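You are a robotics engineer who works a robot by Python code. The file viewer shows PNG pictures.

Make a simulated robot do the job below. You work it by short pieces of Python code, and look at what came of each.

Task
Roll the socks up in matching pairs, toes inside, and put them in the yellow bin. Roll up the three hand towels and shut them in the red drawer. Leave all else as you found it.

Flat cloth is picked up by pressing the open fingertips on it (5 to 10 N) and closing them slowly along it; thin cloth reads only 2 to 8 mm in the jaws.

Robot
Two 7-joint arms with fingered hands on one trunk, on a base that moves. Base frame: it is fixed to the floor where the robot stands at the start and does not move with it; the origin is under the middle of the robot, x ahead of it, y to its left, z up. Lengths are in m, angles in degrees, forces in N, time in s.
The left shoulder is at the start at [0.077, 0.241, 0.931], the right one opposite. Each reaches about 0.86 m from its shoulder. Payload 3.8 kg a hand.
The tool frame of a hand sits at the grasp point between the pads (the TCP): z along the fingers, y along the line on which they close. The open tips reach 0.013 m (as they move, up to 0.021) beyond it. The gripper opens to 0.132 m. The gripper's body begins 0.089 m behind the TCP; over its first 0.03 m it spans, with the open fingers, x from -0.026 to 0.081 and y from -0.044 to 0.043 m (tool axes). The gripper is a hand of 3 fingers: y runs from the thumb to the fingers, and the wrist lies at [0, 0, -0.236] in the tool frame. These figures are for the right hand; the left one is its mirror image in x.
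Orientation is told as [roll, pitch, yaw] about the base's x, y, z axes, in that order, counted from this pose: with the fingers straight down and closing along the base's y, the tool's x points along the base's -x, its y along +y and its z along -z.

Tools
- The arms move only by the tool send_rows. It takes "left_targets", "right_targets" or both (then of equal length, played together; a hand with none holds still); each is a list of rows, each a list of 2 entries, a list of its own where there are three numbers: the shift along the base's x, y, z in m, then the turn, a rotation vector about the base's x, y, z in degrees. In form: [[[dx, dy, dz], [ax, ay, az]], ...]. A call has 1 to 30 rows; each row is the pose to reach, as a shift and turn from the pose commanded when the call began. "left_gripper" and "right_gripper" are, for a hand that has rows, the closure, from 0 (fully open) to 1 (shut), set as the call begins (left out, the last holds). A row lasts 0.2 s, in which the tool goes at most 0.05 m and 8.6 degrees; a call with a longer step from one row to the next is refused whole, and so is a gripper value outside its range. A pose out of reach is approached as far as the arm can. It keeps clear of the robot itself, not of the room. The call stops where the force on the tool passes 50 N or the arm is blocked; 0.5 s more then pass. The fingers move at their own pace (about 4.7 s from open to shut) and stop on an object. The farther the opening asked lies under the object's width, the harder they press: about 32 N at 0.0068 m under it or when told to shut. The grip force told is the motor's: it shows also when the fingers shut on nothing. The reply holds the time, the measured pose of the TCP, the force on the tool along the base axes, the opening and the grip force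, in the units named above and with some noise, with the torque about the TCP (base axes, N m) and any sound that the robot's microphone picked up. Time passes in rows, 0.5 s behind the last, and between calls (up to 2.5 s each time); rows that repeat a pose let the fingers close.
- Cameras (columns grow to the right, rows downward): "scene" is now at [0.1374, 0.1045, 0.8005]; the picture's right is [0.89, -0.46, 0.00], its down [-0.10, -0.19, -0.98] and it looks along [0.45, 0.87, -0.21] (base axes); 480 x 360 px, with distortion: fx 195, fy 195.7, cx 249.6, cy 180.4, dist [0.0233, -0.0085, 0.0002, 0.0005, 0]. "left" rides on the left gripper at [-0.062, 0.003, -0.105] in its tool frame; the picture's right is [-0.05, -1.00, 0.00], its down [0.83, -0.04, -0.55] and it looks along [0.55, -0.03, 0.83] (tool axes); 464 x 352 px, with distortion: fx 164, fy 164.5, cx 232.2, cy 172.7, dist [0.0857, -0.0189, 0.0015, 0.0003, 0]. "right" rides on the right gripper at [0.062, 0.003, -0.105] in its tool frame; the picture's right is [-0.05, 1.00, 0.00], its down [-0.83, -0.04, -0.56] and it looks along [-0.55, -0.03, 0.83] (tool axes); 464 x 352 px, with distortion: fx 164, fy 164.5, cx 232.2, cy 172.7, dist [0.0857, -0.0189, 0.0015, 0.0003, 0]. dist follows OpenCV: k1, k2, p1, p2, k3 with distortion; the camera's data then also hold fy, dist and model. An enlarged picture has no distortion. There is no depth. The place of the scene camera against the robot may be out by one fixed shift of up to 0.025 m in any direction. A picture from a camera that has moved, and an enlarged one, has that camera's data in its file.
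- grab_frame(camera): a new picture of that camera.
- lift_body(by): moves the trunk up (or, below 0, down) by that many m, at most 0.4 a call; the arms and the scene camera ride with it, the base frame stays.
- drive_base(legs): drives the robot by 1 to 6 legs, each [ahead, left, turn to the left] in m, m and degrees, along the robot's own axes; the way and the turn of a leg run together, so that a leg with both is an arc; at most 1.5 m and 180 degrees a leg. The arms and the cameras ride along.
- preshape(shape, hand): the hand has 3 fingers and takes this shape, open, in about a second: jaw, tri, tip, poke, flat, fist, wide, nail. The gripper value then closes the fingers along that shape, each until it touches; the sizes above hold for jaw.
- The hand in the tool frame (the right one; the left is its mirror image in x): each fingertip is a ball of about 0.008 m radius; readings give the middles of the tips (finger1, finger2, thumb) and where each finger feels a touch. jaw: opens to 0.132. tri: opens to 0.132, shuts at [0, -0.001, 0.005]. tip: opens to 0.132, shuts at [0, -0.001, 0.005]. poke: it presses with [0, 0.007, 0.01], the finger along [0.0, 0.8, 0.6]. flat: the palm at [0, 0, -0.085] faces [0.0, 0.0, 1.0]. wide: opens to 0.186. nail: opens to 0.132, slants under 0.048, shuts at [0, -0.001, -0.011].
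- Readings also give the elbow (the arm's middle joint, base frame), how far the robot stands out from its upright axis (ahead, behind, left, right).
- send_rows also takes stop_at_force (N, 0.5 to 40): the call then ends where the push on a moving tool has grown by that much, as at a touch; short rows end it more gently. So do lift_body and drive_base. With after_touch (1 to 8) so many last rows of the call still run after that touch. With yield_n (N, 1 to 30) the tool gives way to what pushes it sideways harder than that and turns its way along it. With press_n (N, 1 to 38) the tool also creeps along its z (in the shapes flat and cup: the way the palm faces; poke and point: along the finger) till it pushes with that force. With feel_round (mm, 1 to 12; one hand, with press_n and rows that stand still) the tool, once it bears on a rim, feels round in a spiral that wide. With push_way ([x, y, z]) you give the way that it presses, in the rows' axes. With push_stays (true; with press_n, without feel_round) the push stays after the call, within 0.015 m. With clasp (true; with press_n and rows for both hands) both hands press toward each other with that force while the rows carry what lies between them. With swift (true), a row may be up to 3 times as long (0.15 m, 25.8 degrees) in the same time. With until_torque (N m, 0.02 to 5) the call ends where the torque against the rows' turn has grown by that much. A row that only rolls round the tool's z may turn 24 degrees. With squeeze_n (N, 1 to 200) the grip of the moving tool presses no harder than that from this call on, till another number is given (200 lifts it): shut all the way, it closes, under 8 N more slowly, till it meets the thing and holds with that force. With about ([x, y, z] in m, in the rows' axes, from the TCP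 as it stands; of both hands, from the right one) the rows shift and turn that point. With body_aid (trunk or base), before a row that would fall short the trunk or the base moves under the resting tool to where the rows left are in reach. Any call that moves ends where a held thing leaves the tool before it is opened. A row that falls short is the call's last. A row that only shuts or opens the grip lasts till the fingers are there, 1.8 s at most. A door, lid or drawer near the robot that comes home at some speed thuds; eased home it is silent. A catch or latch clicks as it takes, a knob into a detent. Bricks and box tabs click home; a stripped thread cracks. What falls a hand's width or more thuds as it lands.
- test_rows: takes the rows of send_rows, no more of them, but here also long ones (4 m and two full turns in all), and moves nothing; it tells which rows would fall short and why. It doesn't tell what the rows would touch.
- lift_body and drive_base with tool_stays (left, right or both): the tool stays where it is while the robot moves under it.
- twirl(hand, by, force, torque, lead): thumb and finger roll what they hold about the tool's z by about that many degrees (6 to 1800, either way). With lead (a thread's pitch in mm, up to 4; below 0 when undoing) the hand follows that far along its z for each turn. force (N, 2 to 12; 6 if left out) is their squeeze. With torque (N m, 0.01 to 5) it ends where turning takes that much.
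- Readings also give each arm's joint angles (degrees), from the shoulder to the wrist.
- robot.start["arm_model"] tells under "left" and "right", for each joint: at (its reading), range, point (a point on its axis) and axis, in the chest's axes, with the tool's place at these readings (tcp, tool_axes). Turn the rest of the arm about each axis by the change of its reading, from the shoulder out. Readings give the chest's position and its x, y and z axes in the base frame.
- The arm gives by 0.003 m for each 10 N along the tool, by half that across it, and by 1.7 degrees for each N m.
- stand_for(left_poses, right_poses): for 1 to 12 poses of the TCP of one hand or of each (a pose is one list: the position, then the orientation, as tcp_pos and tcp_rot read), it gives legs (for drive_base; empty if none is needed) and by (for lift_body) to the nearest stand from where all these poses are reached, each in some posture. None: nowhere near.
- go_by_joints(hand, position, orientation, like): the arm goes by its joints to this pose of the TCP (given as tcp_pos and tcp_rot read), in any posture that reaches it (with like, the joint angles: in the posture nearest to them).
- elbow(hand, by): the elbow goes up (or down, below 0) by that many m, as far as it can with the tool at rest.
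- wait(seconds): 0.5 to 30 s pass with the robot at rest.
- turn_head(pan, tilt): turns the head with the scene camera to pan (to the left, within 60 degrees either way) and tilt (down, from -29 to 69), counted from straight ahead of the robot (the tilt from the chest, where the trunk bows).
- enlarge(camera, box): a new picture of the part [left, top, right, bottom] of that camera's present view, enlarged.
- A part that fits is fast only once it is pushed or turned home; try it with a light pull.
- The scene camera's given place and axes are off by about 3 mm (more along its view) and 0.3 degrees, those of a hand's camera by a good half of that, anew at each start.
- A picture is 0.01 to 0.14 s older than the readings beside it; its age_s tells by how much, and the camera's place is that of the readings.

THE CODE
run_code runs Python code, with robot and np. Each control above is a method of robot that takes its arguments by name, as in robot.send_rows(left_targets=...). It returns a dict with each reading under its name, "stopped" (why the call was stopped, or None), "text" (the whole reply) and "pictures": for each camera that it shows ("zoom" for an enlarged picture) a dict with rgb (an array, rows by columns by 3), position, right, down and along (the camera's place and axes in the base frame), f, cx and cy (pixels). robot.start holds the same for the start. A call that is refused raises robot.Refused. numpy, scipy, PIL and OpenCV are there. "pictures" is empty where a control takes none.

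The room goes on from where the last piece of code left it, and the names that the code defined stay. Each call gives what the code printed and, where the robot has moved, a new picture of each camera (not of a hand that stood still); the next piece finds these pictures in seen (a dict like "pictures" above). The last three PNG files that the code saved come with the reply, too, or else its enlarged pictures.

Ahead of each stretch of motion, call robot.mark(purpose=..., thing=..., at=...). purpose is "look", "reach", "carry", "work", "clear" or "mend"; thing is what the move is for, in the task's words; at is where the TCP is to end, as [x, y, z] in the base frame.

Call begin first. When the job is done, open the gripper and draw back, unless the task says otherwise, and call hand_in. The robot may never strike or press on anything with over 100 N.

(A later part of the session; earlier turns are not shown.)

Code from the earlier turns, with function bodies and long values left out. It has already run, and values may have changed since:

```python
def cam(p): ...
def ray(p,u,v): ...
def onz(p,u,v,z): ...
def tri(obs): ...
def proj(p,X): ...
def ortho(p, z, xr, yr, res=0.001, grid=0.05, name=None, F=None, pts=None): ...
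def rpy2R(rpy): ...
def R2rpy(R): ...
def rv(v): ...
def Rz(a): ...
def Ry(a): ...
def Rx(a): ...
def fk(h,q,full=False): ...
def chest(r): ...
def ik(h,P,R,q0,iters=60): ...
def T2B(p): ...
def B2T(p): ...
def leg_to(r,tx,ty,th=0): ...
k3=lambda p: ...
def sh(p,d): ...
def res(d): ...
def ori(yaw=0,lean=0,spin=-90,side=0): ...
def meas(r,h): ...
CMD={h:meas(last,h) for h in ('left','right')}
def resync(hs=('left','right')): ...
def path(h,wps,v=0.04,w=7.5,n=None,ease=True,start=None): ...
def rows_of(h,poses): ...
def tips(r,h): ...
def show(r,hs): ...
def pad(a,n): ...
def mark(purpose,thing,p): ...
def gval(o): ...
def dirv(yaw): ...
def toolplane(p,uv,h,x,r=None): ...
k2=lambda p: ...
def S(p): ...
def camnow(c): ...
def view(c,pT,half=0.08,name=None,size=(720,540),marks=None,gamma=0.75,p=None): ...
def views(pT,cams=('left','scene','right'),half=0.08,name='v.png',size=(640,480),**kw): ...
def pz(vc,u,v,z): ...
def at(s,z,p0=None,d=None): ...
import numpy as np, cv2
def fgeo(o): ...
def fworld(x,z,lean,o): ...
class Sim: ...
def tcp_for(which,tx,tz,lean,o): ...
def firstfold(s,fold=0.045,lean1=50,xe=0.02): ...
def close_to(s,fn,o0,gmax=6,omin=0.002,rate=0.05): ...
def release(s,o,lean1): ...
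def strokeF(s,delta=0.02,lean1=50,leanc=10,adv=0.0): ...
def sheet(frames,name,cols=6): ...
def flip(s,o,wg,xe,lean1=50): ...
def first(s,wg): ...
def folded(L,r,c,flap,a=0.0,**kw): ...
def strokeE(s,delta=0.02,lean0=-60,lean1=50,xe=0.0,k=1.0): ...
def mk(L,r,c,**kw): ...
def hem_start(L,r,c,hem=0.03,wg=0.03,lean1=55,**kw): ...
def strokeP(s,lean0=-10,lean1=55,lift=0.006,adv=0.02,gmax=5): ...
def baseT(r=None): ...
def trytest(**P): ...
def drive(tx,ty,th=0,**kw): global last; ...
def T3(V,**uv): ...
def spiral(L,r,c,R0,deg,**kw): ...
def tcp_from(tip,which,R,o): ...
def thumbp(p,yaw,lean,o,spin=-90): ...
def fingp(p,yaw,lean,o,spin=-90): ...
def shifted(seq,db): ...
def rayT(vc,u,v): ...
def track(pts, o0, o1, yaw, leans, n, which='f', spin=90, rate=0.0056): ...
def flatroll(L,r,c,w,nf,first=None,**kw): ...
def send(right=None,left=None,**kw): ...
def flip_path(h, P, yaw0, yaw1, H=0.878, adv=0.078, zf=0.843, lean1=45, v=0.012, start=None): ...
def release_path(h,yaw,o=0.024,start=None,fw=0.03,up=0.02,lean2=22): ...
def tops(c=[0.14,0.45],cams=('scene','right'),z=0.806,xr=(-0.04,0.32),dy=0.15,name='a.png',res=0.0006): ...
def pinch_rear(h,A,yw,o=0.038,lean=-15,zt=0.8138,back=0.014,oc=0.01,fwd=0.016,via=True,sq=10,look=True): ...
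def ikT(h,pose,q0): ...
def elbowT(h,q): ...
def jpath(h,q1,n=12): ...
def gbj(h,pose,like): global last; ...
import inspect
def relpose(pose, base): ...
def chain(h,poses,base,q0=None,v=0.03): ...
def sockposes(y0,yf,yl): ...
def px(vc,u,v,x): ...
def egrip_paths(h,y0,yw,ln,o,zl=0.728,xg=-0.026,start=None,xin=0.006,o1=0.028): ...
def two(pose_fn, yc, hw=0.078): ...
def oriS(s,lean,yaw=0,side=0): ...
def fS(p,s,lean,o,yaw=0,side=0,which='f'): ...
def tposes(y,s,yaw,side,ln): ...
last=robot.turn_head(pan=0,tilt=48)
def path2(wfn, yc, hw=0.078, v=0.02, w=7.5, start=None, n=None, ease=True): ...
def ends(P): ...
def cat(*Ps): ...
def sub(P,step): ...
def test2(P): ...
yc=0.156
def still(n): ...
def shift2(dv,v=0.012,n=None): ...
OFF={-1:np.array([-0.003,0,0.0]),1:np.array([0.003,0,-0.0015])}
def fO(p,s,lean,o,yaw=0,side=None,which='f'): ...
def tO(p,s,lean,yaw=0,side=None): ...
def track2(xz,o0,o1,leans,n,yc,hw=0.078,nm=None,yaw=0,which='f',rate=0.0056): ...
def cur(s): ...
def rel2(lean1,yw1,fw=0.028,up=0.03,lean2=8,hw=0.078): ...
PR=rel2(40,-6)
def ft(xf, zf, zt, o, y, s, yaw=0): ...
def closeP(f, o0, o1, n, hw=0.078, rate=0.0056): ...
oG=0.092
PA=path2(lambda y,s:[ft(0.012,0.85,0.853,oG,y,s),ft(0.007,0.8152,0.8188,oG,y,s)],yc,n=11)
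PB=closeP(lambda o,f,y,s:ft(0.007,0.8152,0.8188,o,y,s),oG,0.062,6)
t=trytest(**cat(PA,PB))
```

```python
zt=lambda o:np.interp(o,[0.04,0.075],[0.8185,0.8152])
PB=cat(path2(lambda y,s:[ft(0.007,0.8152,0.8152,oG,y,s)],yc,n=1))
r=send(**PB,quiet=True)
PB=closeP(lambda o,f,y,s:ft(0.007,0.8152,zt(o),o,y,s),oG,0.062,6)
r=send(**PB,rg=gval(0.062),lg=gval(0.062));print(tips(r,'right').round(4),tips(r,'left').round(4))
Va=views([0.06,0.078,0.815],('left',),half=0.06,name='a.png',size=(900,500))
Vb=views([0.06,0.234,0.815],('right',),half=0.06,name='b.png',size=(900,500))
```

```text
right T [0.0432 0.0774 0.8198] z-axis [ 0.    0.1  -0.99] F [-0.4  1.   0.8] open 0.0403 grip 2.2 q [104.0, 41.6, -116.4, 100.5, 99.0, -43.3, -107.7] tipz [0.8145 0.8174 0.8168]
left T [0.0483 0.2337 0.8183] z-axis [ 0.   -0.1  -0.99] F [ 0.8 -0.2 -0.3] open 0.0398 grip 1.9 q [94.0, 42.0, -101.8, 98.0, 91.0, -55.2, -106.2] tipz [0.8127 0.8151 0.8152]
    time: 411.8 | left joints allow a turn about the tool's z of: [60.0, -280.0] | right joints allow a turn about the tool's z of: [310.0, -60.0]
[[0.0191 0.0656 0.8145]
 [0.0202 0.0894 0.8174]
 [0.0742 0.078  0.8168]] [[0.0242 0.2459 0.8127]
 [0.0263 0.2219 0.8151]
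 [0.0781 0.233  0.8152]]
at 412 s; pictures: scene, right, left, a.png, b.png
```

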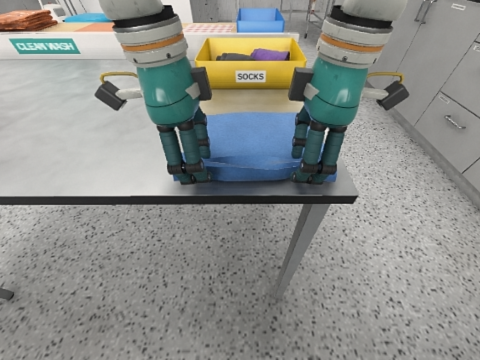

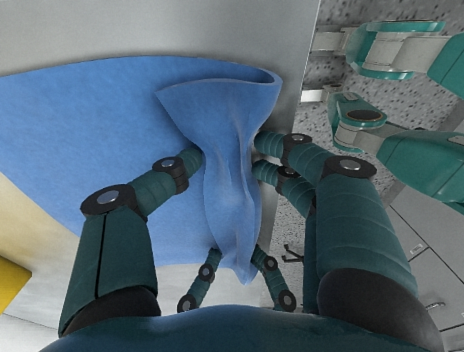

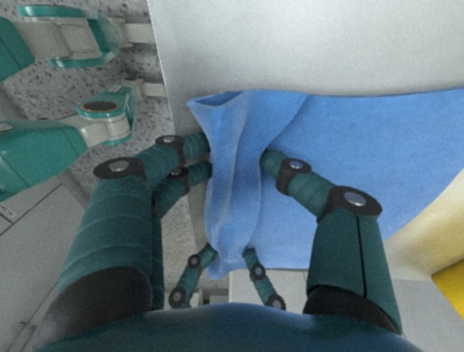

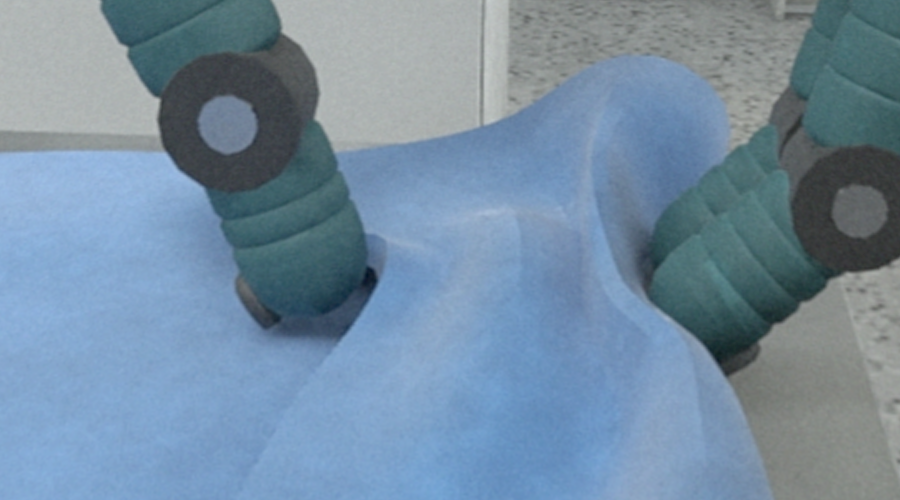

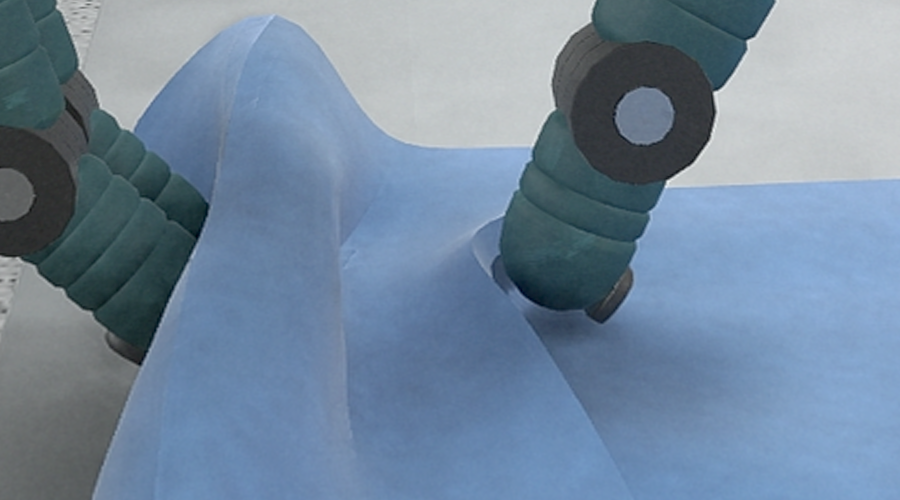

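```python
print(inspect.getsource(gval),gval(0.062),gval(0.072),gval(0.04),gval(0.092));print(last['text'][:1800])
Va=views([0.05,0.27,0.815],('left','scene'),half=0.06,name='a.png',size=(900,600))
Vb=views([0.05,0.04,0.815],('scene','right'),half=0.06,name='b.png',size=(900,600))
V=views([0.05,0.156,0.82],('scene',),half=0.16,name='v.png',size=(1400,600))
```

```text
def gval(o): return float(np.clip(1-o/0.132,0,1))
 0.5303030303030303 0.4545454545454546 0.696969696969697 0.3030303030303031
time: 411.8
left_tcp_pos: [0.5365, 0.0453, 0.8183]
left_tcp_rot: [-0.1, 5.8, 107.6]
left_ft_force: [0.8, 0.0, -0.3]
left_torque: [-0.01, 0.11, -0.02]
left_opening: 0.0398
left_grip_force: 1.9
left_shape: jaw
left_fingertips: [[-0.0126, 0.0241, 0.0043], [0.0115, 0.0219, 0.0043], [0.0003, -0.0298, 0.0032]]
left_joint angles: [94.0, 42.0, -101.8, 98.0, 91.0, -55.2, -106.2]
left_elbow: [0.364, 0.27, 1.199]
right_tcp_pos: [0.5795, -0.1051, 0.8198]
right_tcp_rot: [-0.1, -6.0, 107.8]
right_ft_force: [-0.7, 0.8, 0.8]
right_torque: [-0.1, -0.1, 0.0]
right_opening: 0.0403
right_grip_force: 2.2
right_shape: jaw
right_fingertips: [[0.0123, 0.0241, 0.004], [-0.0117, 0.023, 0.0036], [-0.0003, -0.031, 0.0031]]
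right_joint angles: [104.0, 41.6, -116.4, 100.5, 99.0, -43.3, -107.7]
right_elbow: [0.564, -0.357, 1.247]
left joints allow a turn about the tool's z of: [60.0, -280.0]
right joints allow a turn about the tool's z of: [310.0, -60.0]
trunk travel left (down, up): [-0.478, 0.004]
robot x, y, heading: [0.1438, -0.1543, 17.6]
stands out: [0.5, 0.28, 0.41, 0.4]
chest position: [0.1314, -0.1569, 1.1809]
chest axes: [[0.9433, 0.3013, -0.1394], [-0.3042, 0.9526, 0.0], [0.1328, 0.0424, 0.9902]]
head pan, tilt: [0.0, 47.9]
at 412 s; pictures: a.png, b.png, v.png
```

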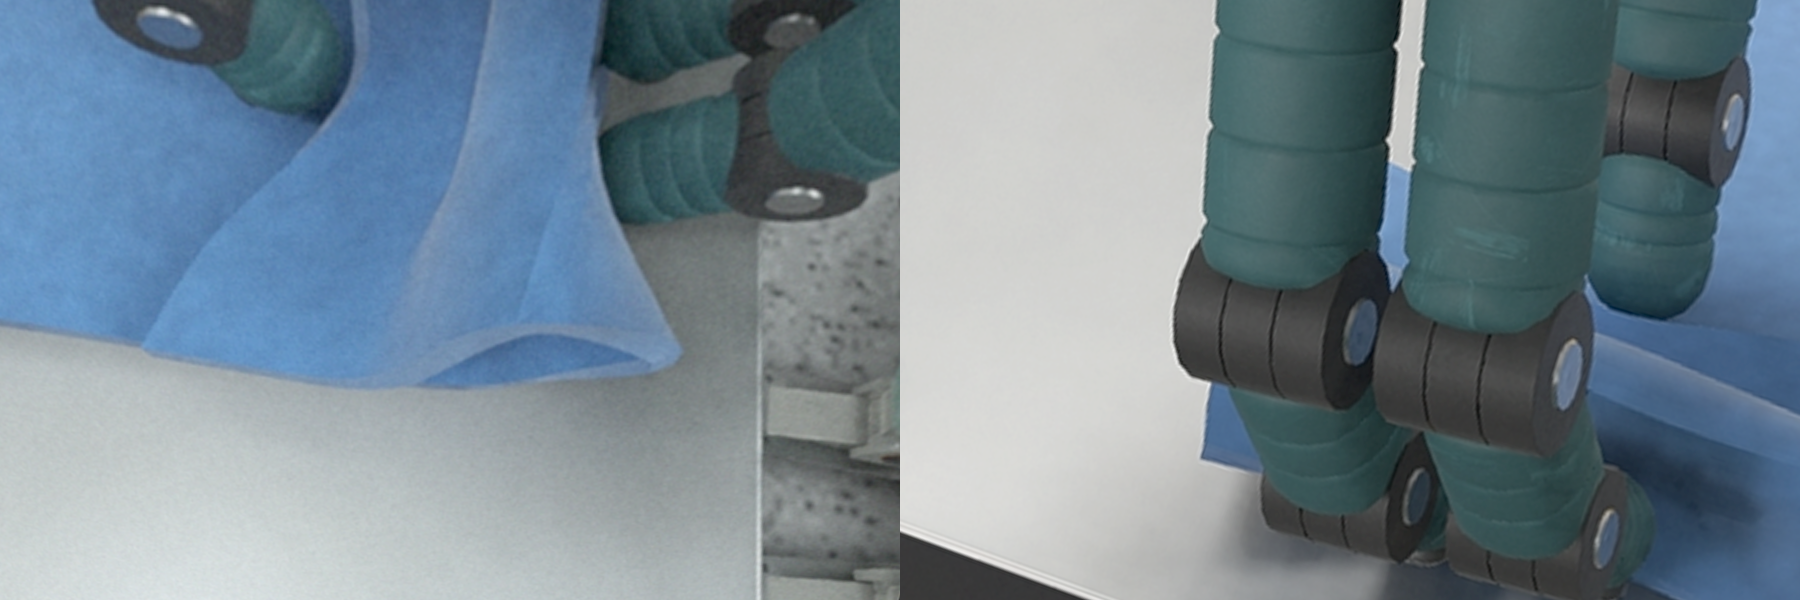

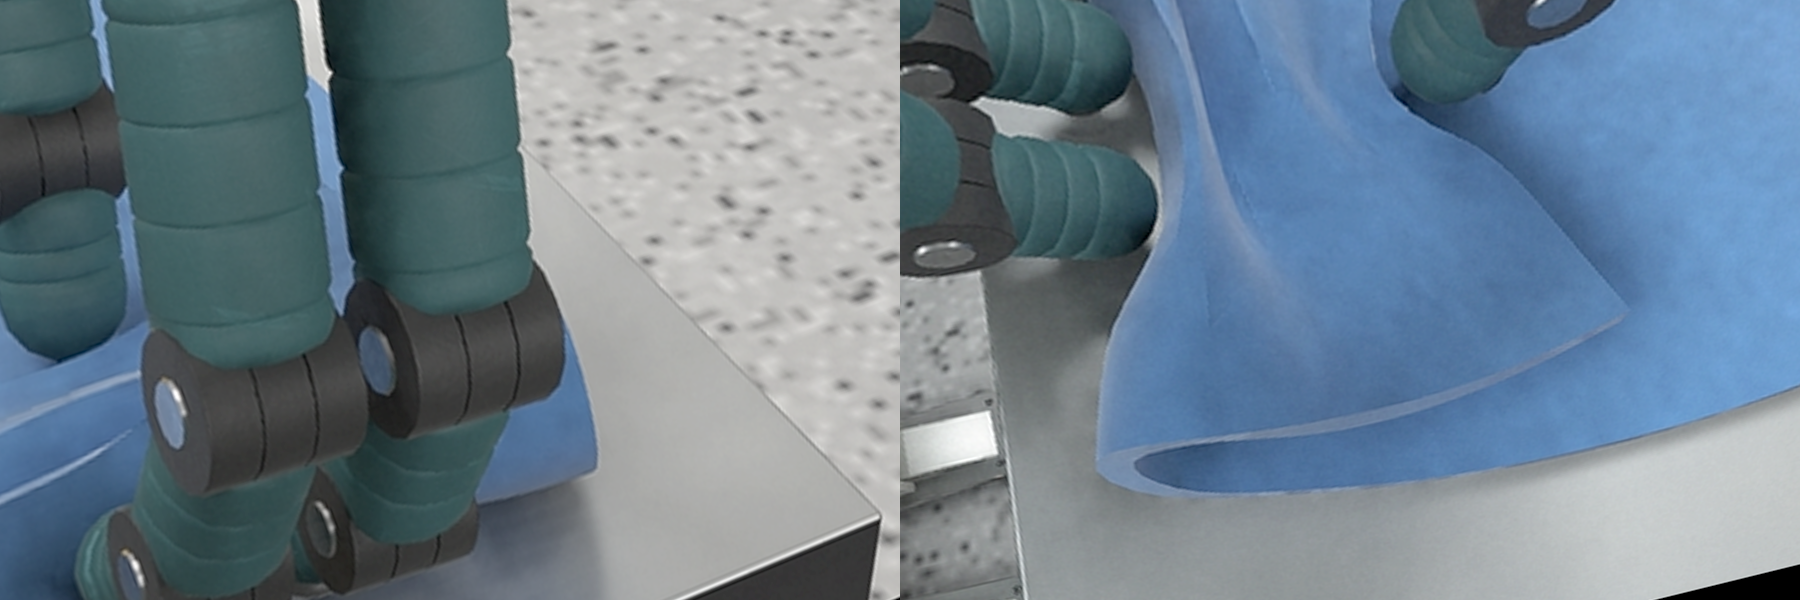

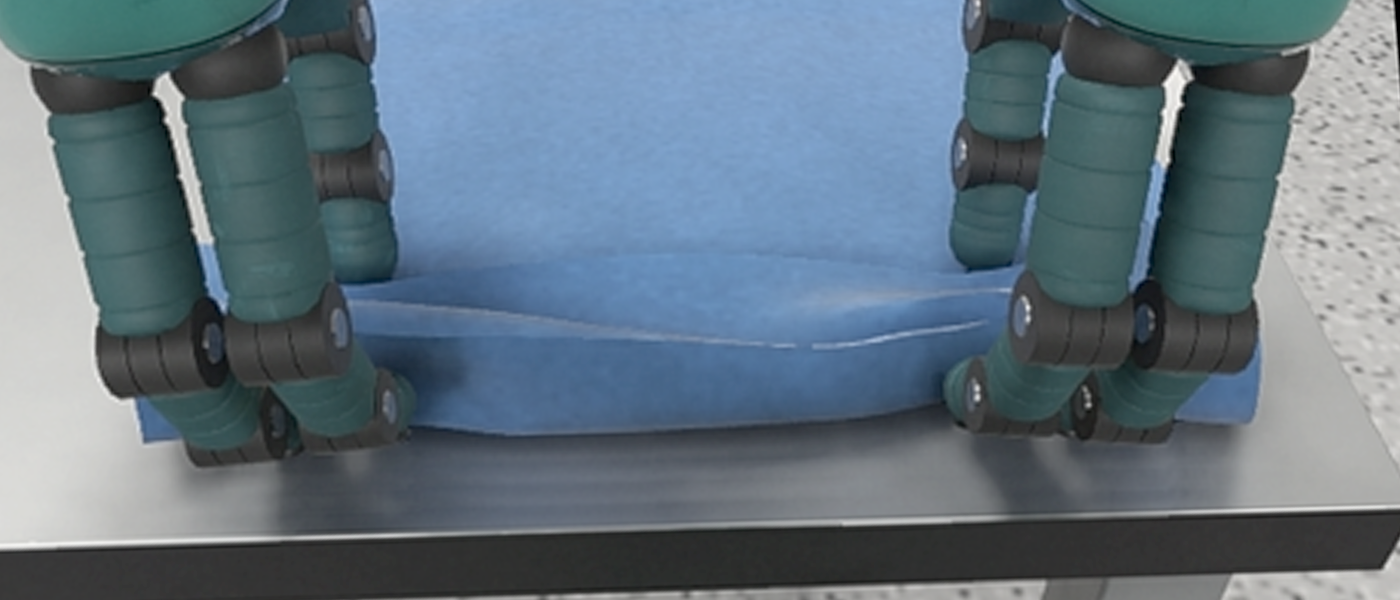

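```python
resync()
PB=closeP(lambda o,f,y,s:ft(0.0225+0.004*f,0.8152,0.8175+0.003*f,o,y,s),0.04,0.002,8)
r=send(**PB,rg=1.0,lg=1.0,squeeze_n=10);print(tips(r,'right').round(4),tips(r,'left').round(4))
Va=views([0.04,0.078,0.82],('left','right'),half=0.06,name='a.png',size=(900,600))
Vb=views([0.04,0.234,0.82],('right','left'),half=0.06,name='b.png',size=(900,600))
V=views([0.05,0.156,0.82],('scene',),half=0.16,name='v.png',size=(1400,600))
```

```text
right T [0.0308 0.0775 0.8224] z-axis [ 0.23  0.1  -0.97] F [-0.4  1.5  0.3] open 0.0161 grip 10.2 q [108.3, 41.5, -122.3, 114.9, 65.1, -40.0, -73.4] tipz [0.8143 0.8193 0.8237]
left T [0.0377 0.2349 0.8214] z-axis [ 0.23 -0.11 -0.97] F [ 0.7 -1.1 -0.3] open 0.0129 grip 9.7 q [96.4, 44.1, -106.6, 112.5, 65.2, -52.5, -81.6] tipz [0.8152 0.8174 0.8225]
    time: 413.9 | left joints allow a turn about the tool's z of: [130.0, -330.0] | right joints allow a turn about the tool's z of: [320.0, -130.0]
[[0.0223 0.0659 0.8143]
 [0.0235 0.0897 0.8193]
 [0.0494 0.0771 0.8237]] [[0.0315 0.2466 0.8152]
 [0.0315 0.2222 0.8174]
 [0.0554 0.2348 0.8225]]
at 414 s; pictures: scene, right, left, a.png, b.png, v.png
```

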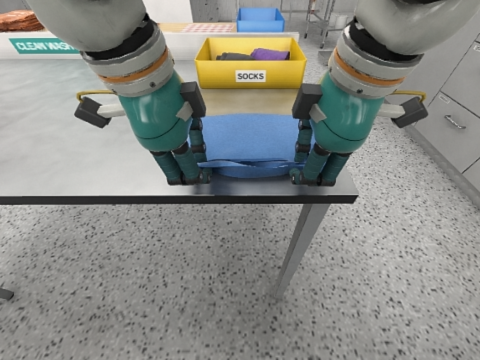

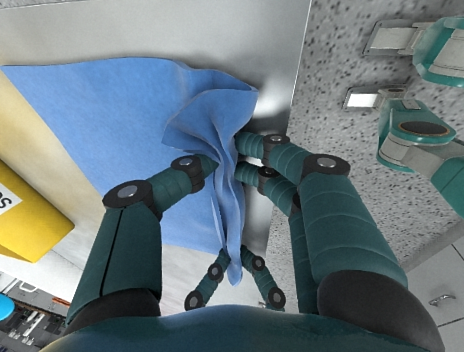

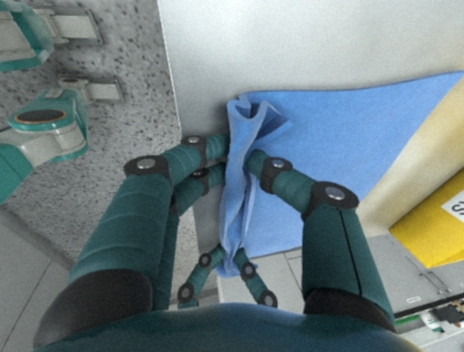

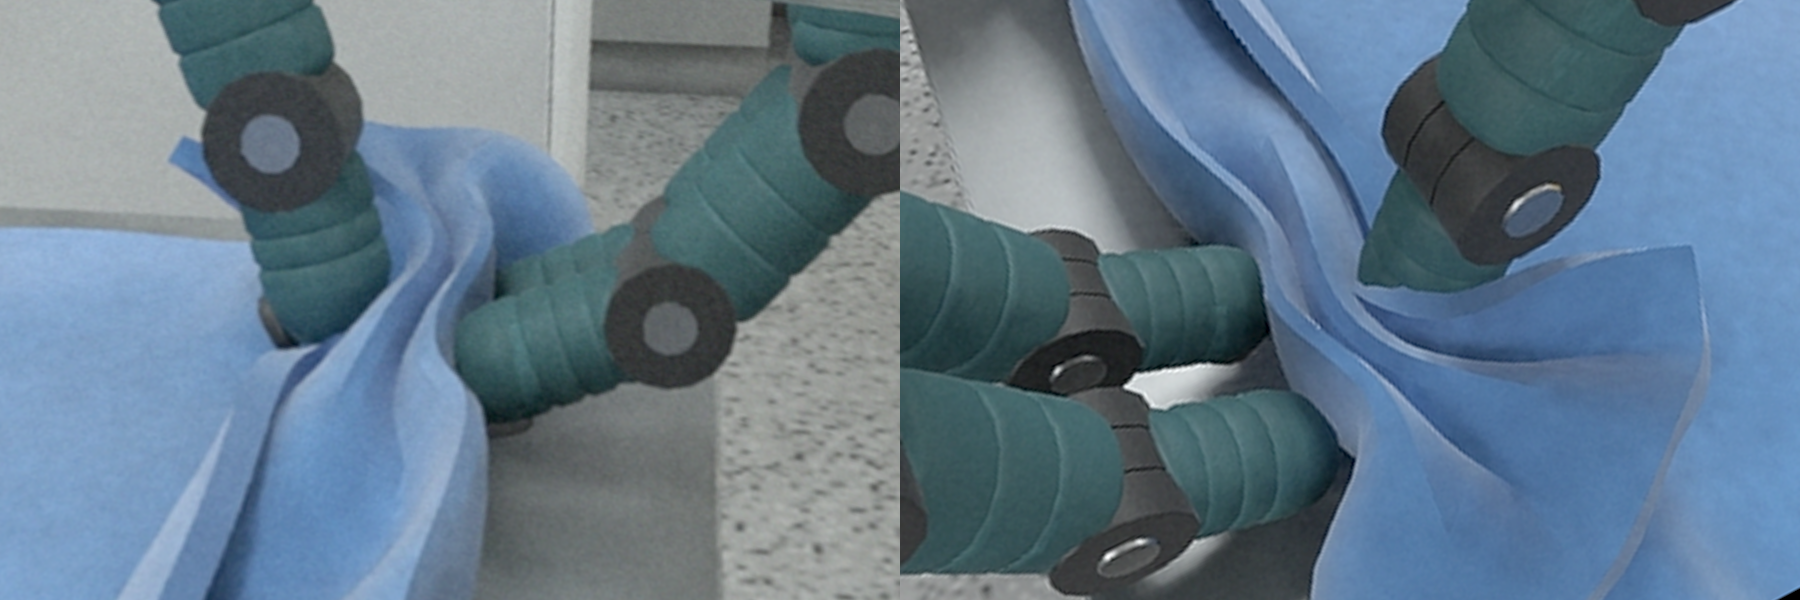

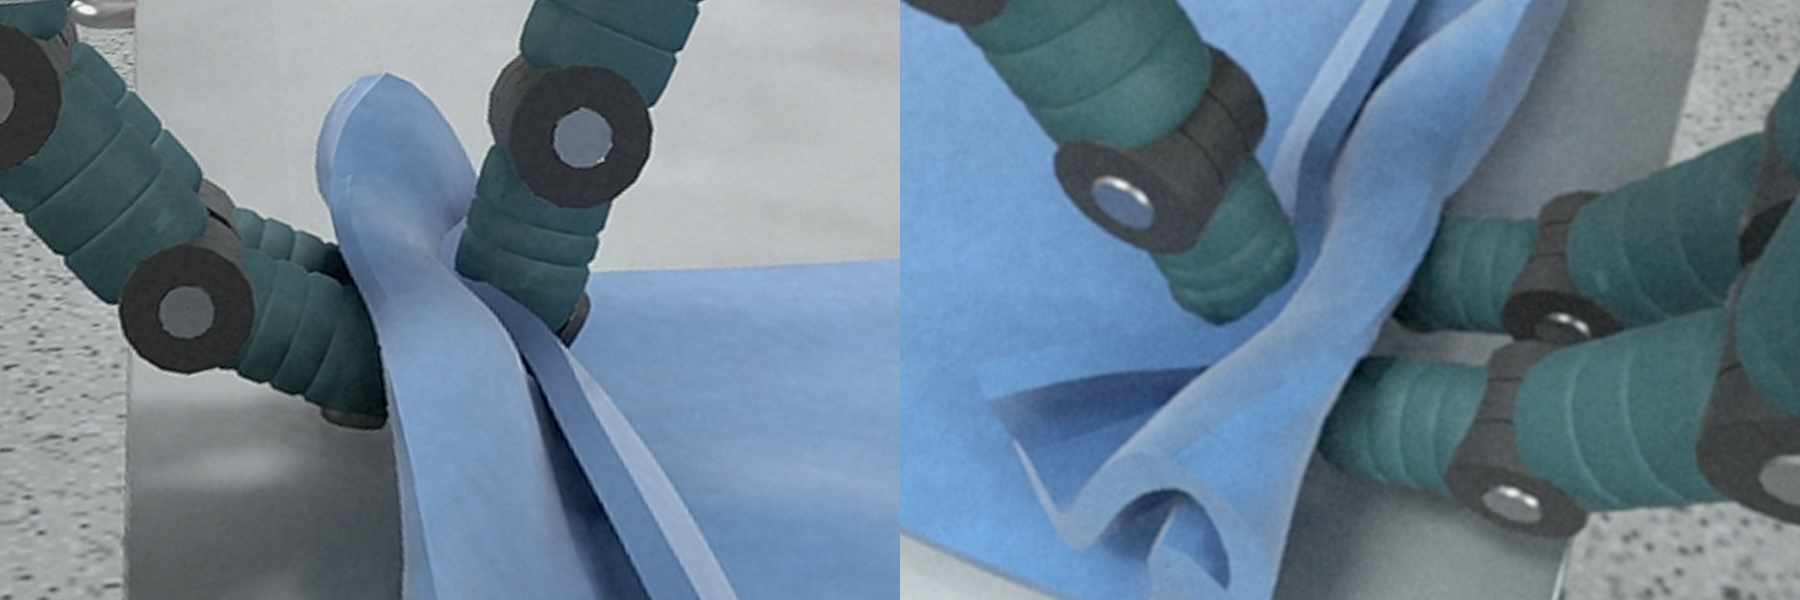

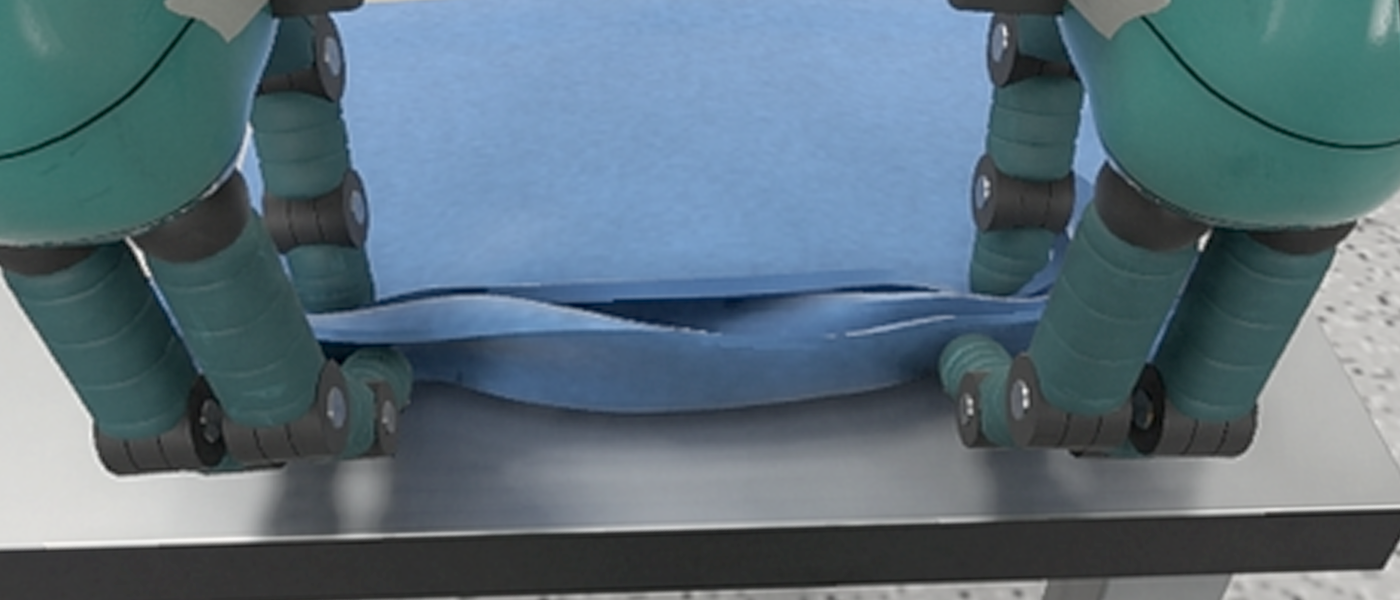

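```python
resync()
P1=track2([[0.027,0.8158],[-0.018,0.8150]],0.015,0.042,(-13,-13),6,yc)
P2=track2([[-0.018,0.8150],[-0.029,0.806],[-0.032,0.794]],0.042,0.042,(-13,-36),5,yc)
t=trytest(**cat(P1,P2));print(t)
if t=='OK':
    mark('mend','blue towel',P2['right'][-1][0])
    r=send(**cat(P1,P2),rg=gval(0.042),lg=gval(0.042));print(tips(r,'right').round(4),tips(r,'left').round(4))
    Va=views([0.0,0.078,0.815],('left','right'),half=0.07,name='a.png',size=(900,600))
    Vb=views([0.0,0.234,0.815],('right','left'),half=0.07,name='b.png',size=(900,600))
    V=views([0.02,0.156,0.82],('scene',),half=0.16,name='v.png',size=(1400,600))
```

```text
OK
right T [-0.0143  0.0771  0.8156] z-axis [ 0.59  0.11 -0.8 ] F [-0.5  0.3  0.2] open 0.0421 grip 0.0 q [96.7, 36.9, -122.1, 132.3, 21.3, -73.7, -40.8] tipz [0.7936 0.7955 0.83  ]
left T [-0.0083  0.2346  0.8133] z-axis [ 0.58 -0.11 -0.81] F [ 0.7 -0.1 -0.1] open 0.0426 grip 0.1 q [88.1, 38.7, -111.6, 129.9, 23.2, -77.2, -50.6] tipz [0.7915 0.7935 0.828 ]
    time: 416.6 | left joints allow a turn about the tool's z of: [170.0, -300.0] | right joints allow a turn about the tool's z of: [330.0, -170.0]
[[-0.0348  0.0656  0.7936]
 [-0.0354  0.089   0.7955]
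 [ 0.0133  0.0776  0.83  ]] [[-0.029   0.2458  0.7915]
 [-0.0294  0.2218  0.7935]
 [ 0.0179  0.2347  0.828 ]]
at 417 s; pictures: scene, right, left, a.png, b.png, v.png
```

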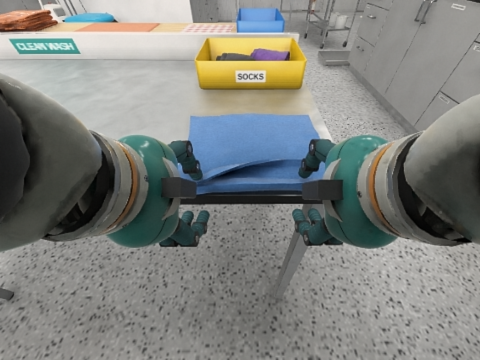

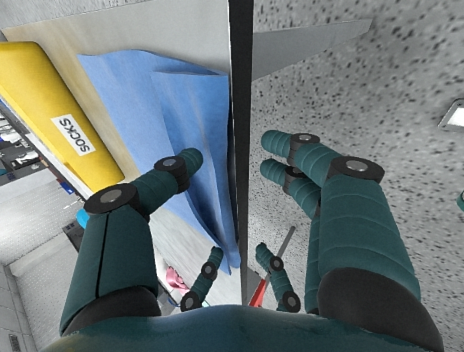

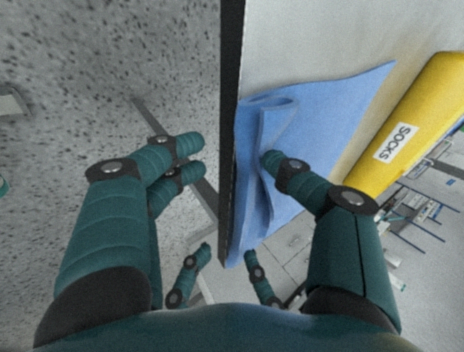

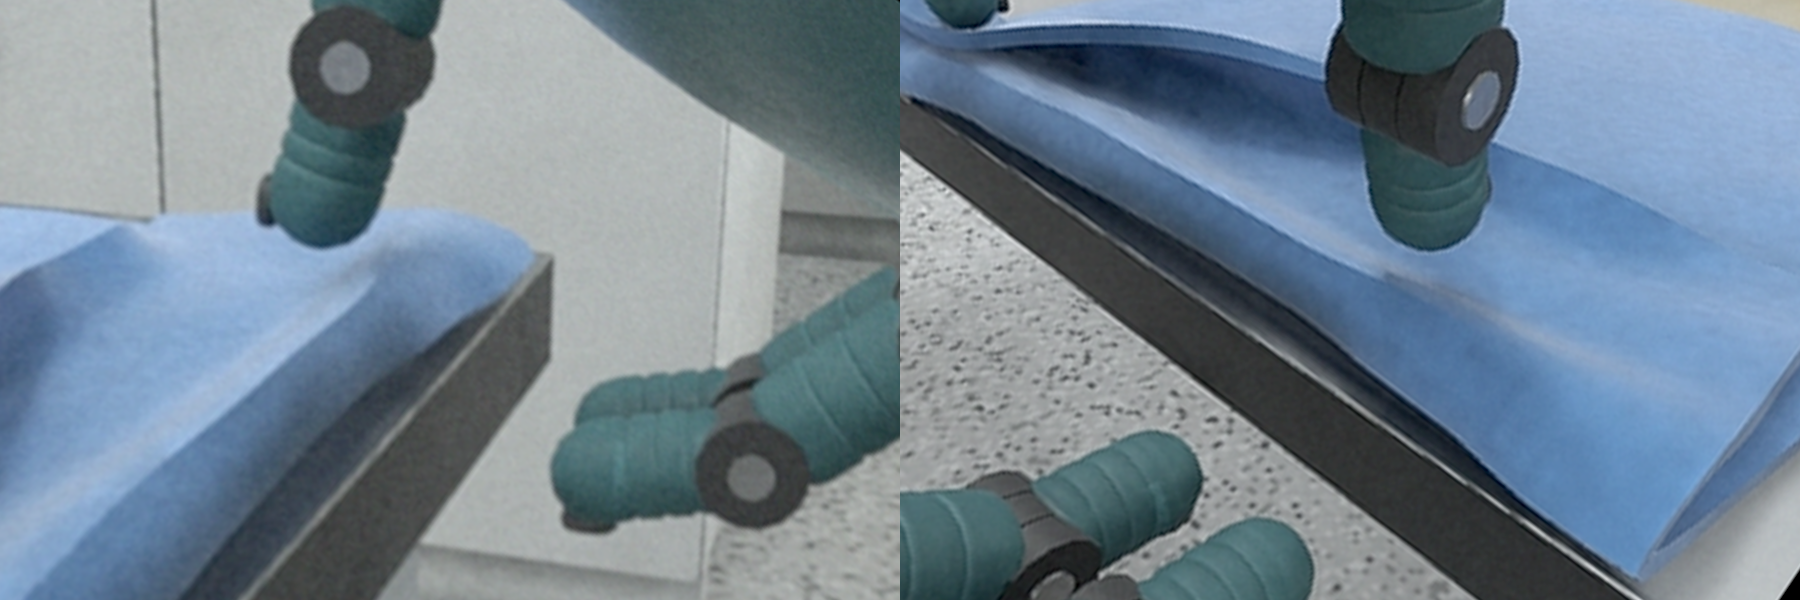

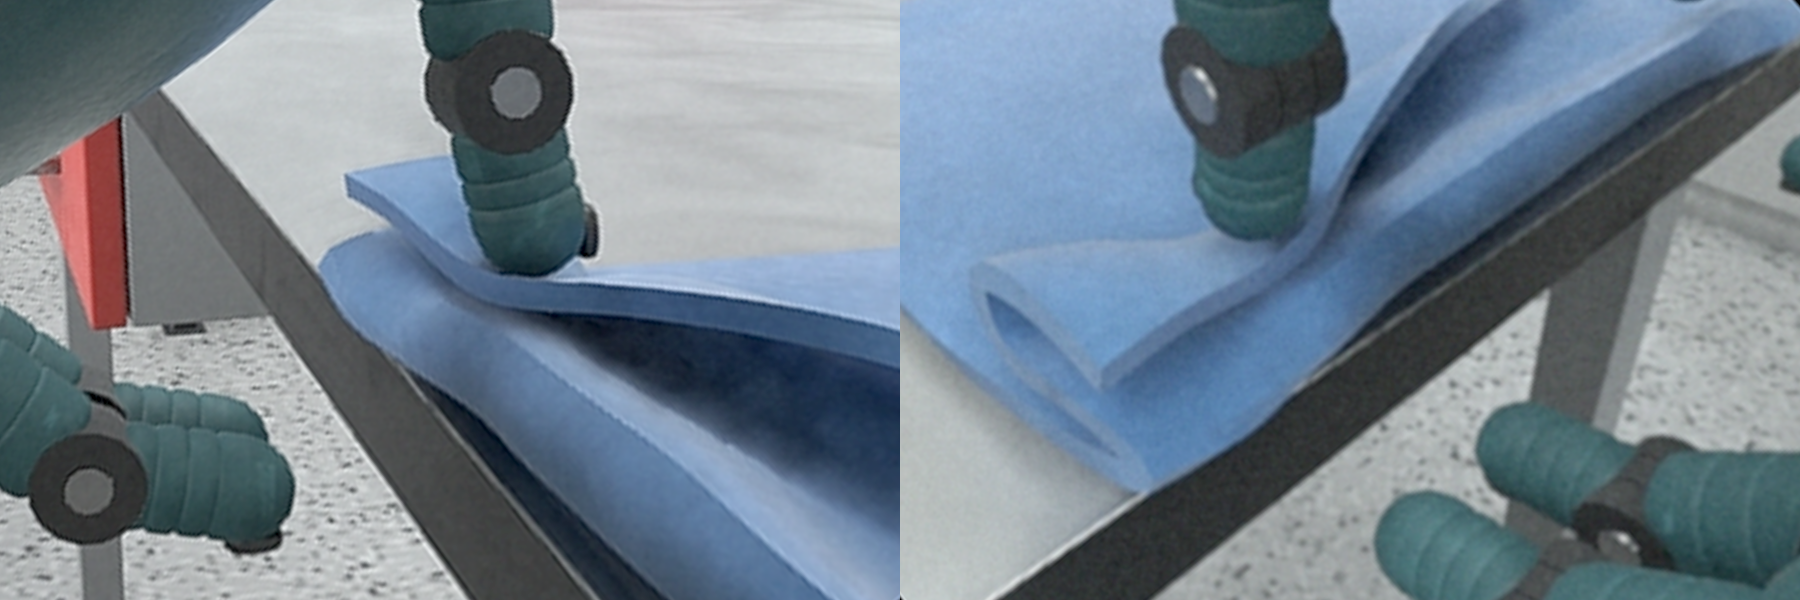

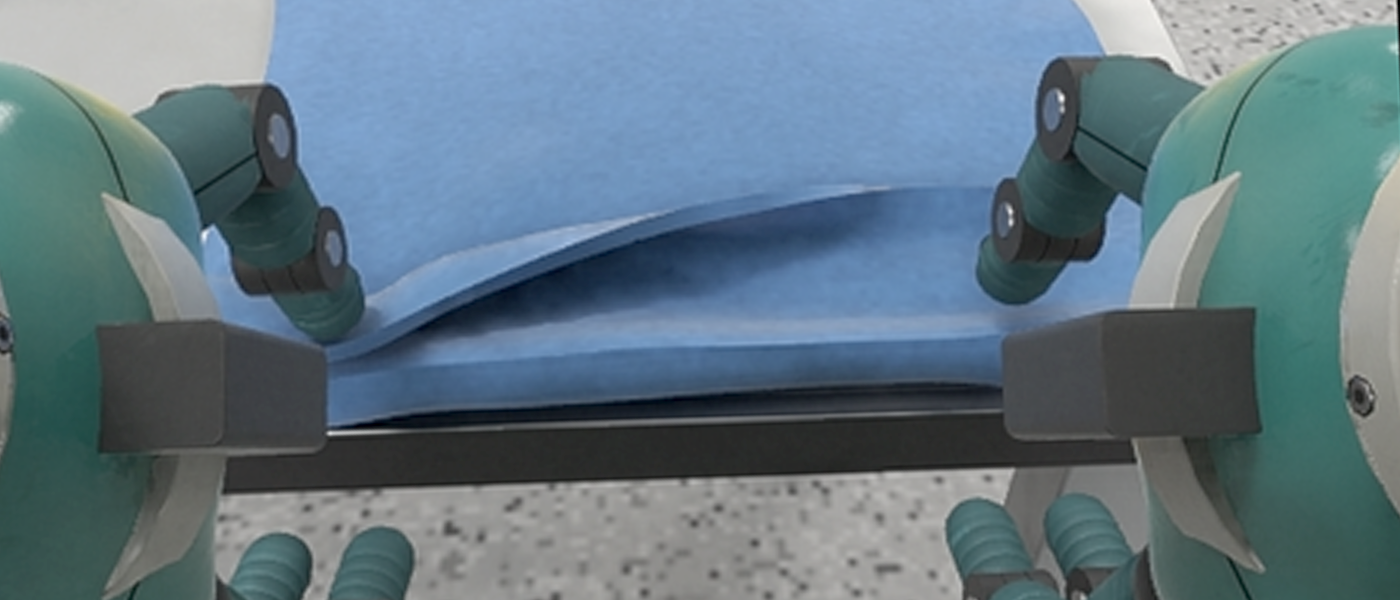

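```python
tops([0.06,0.156],('scene','right'),z=0.812,xr=(-0.04,0.26),dy=0.16,name='a.png',res=0.0004)
Vb=views([0.04,0.04,0.81],('right',),half=0.06,name='b.png',size=(900,600))
Va=views([0.03,0.27,0.81],('left',),half=0.06,name='v.png',size=(900,600))
```

```text
at 417 s; pictures: a.png, b.png, v.png
```

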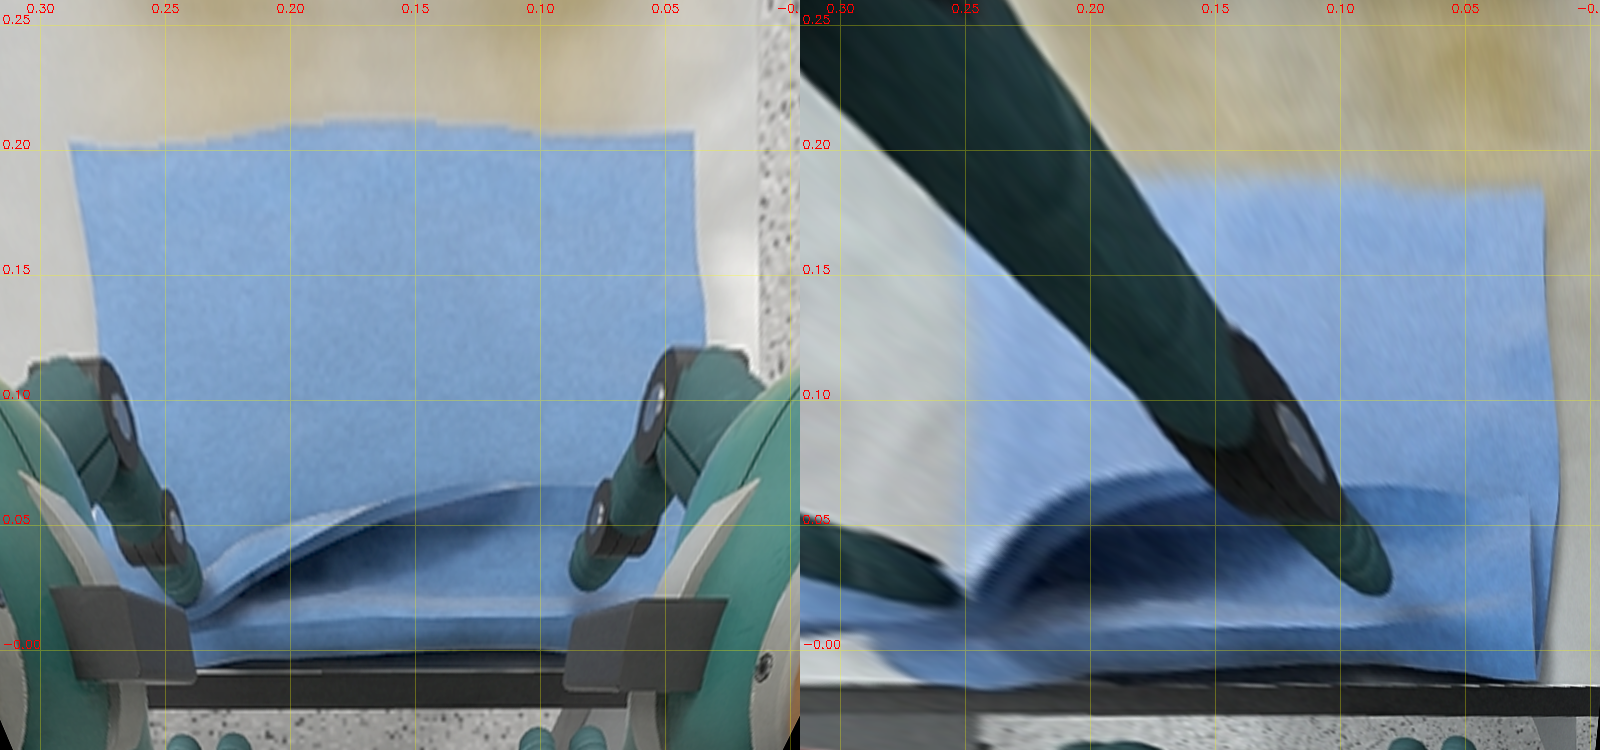

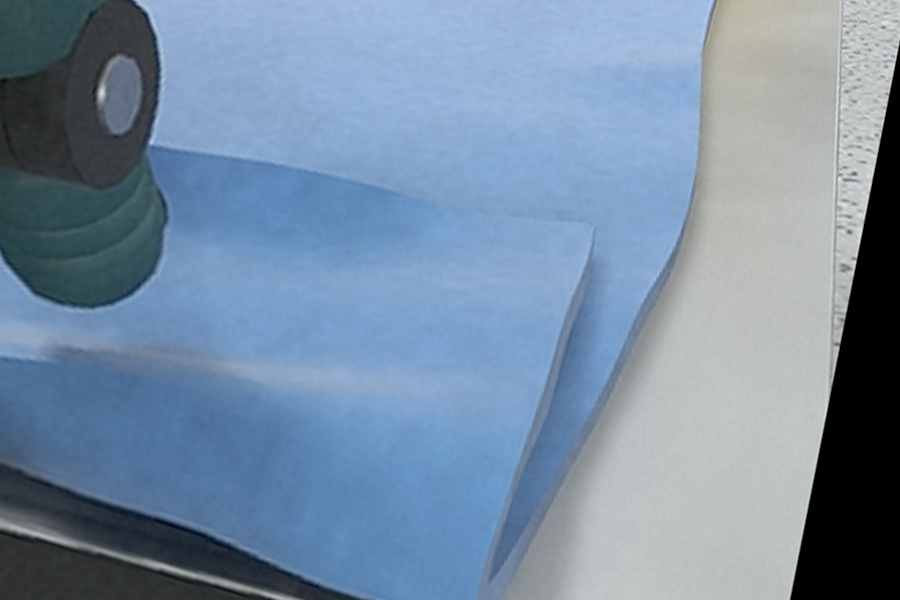

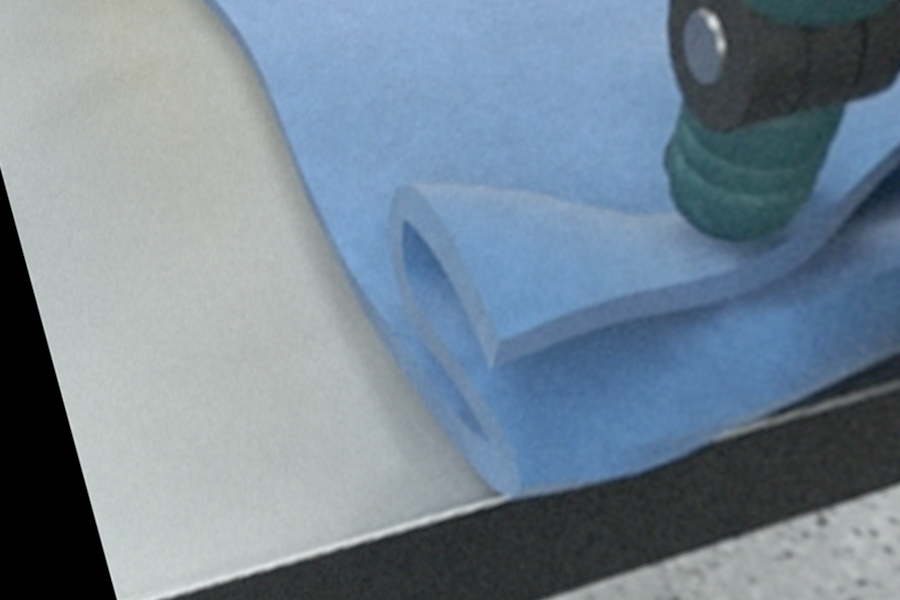

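```python
resync()
P0=path2(lambda y,s:[fO([-0.03,y,0.83],s,-28,0.042),fO([0.01,y,0.866],s,-18,0.042),fO([0.09,y,0.858],s,-15,0.042),fO([0.115,y,0.832],s,-15,0.042),fO([0.115,y,0.8155],s,-15,0.042)],yc,v=0.025)
t=trytest(**P0);print(t,len(P0['right']))
if t=='OK':
    mark('mend','blue towel',P0['right'][-1][0])
    r=send(**P0);print(tips(r,'right').round(4),tips(r,'left').round(4))
    V=views([0.02,0.156,0.81],('scene',),half=0.16,name='a.png',size=(1400,600))
    mark('mend','blue towel',CMD['right'][0]+[-0.07,0,0])
    r=send(**cat(still(1),shift2([-0.07,0,0],v=0.016)),press_n=3);print(tips(r,'right').round(4),tips(r,'left').round(4))
    V=views([-0.01,0.156,0.76],('scene',),half=0.18,name='v.png',size=(1400,800))
```

```text
OK 10
right T [0.139  0.0778 0.8272] z-axis [ 0.26  0.1  -0.96] F [-0.2  1.1  0.4] open 0.0421 grip 0.0 q [105.9, 37.8, -120.2, 91.4, 88.0, -36.6, -102.9] tipz [0.8142 0.8161 0.8305]
left T [0.1448 0.2344 0.8271] z-axis [ 0.26 -0.1  -0.96] F [0.6 0.  0.1] open 0.0426 grip 0.0 q [96.3, 39.2, -105.0, 89.1, 80.3, -48.2, -104.7] tipz [0.8141 0.8159 0.8316]
    time: 419.1 | left joints allow a turn about the tool's z of: [70.0, -340.0] | right joints allow a turn about the tool's z of: [270.0, -70.0]
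[[0.1119 0.0664 0.8142]
 [0.1122 0.0898 0.8161]
 [0.17   0.0783 0.8305]] [[0.1179 0.2461 0.8141]
 [0.1179 0.222  0.8159]
 [0.1745 0.2341 0.8316]]
right T [0.0717 0.0795 0.8225] z-axis [ 0.25  0.1  -0.96] F [ 1.7  0.5 11.4] open 0.0403 grip 0.1 q [107.5, 40.1, -121.9, 106.5, 72.1, -37.7, -82.8] tipz [0.8105 0.8123 0.8257]
left T [0.0782 0.2324 0.8214] z-axis [ 0.26 -0.1  -0.96] F [ 2.8 -0.3 11.7] open 0.0403 grip 0.2 q [96.3, 42.3, -106.3, 104.4, 68.8, -50.2, -88.6] tipz [0.8098 0.8107 0.8259]
    time: 421.0 | left joints allow a turn about the tool's z of: [110.0, -330.0] | right joints allow a turn about the tool's z of: [340.0, -110.0]
[[0.0506 0.0681 0.8105]
 [0.0465 0.0917 0.8123]
 [0.1027 0.08   0.8257]] [[0.0556 0.2443 0.8098]
 [0.0535 0.2196 0.8107]
 [0.1079 0.2322 0.8259]]
at 421 s; pictures: scene, right, left, a.png, v.png
```

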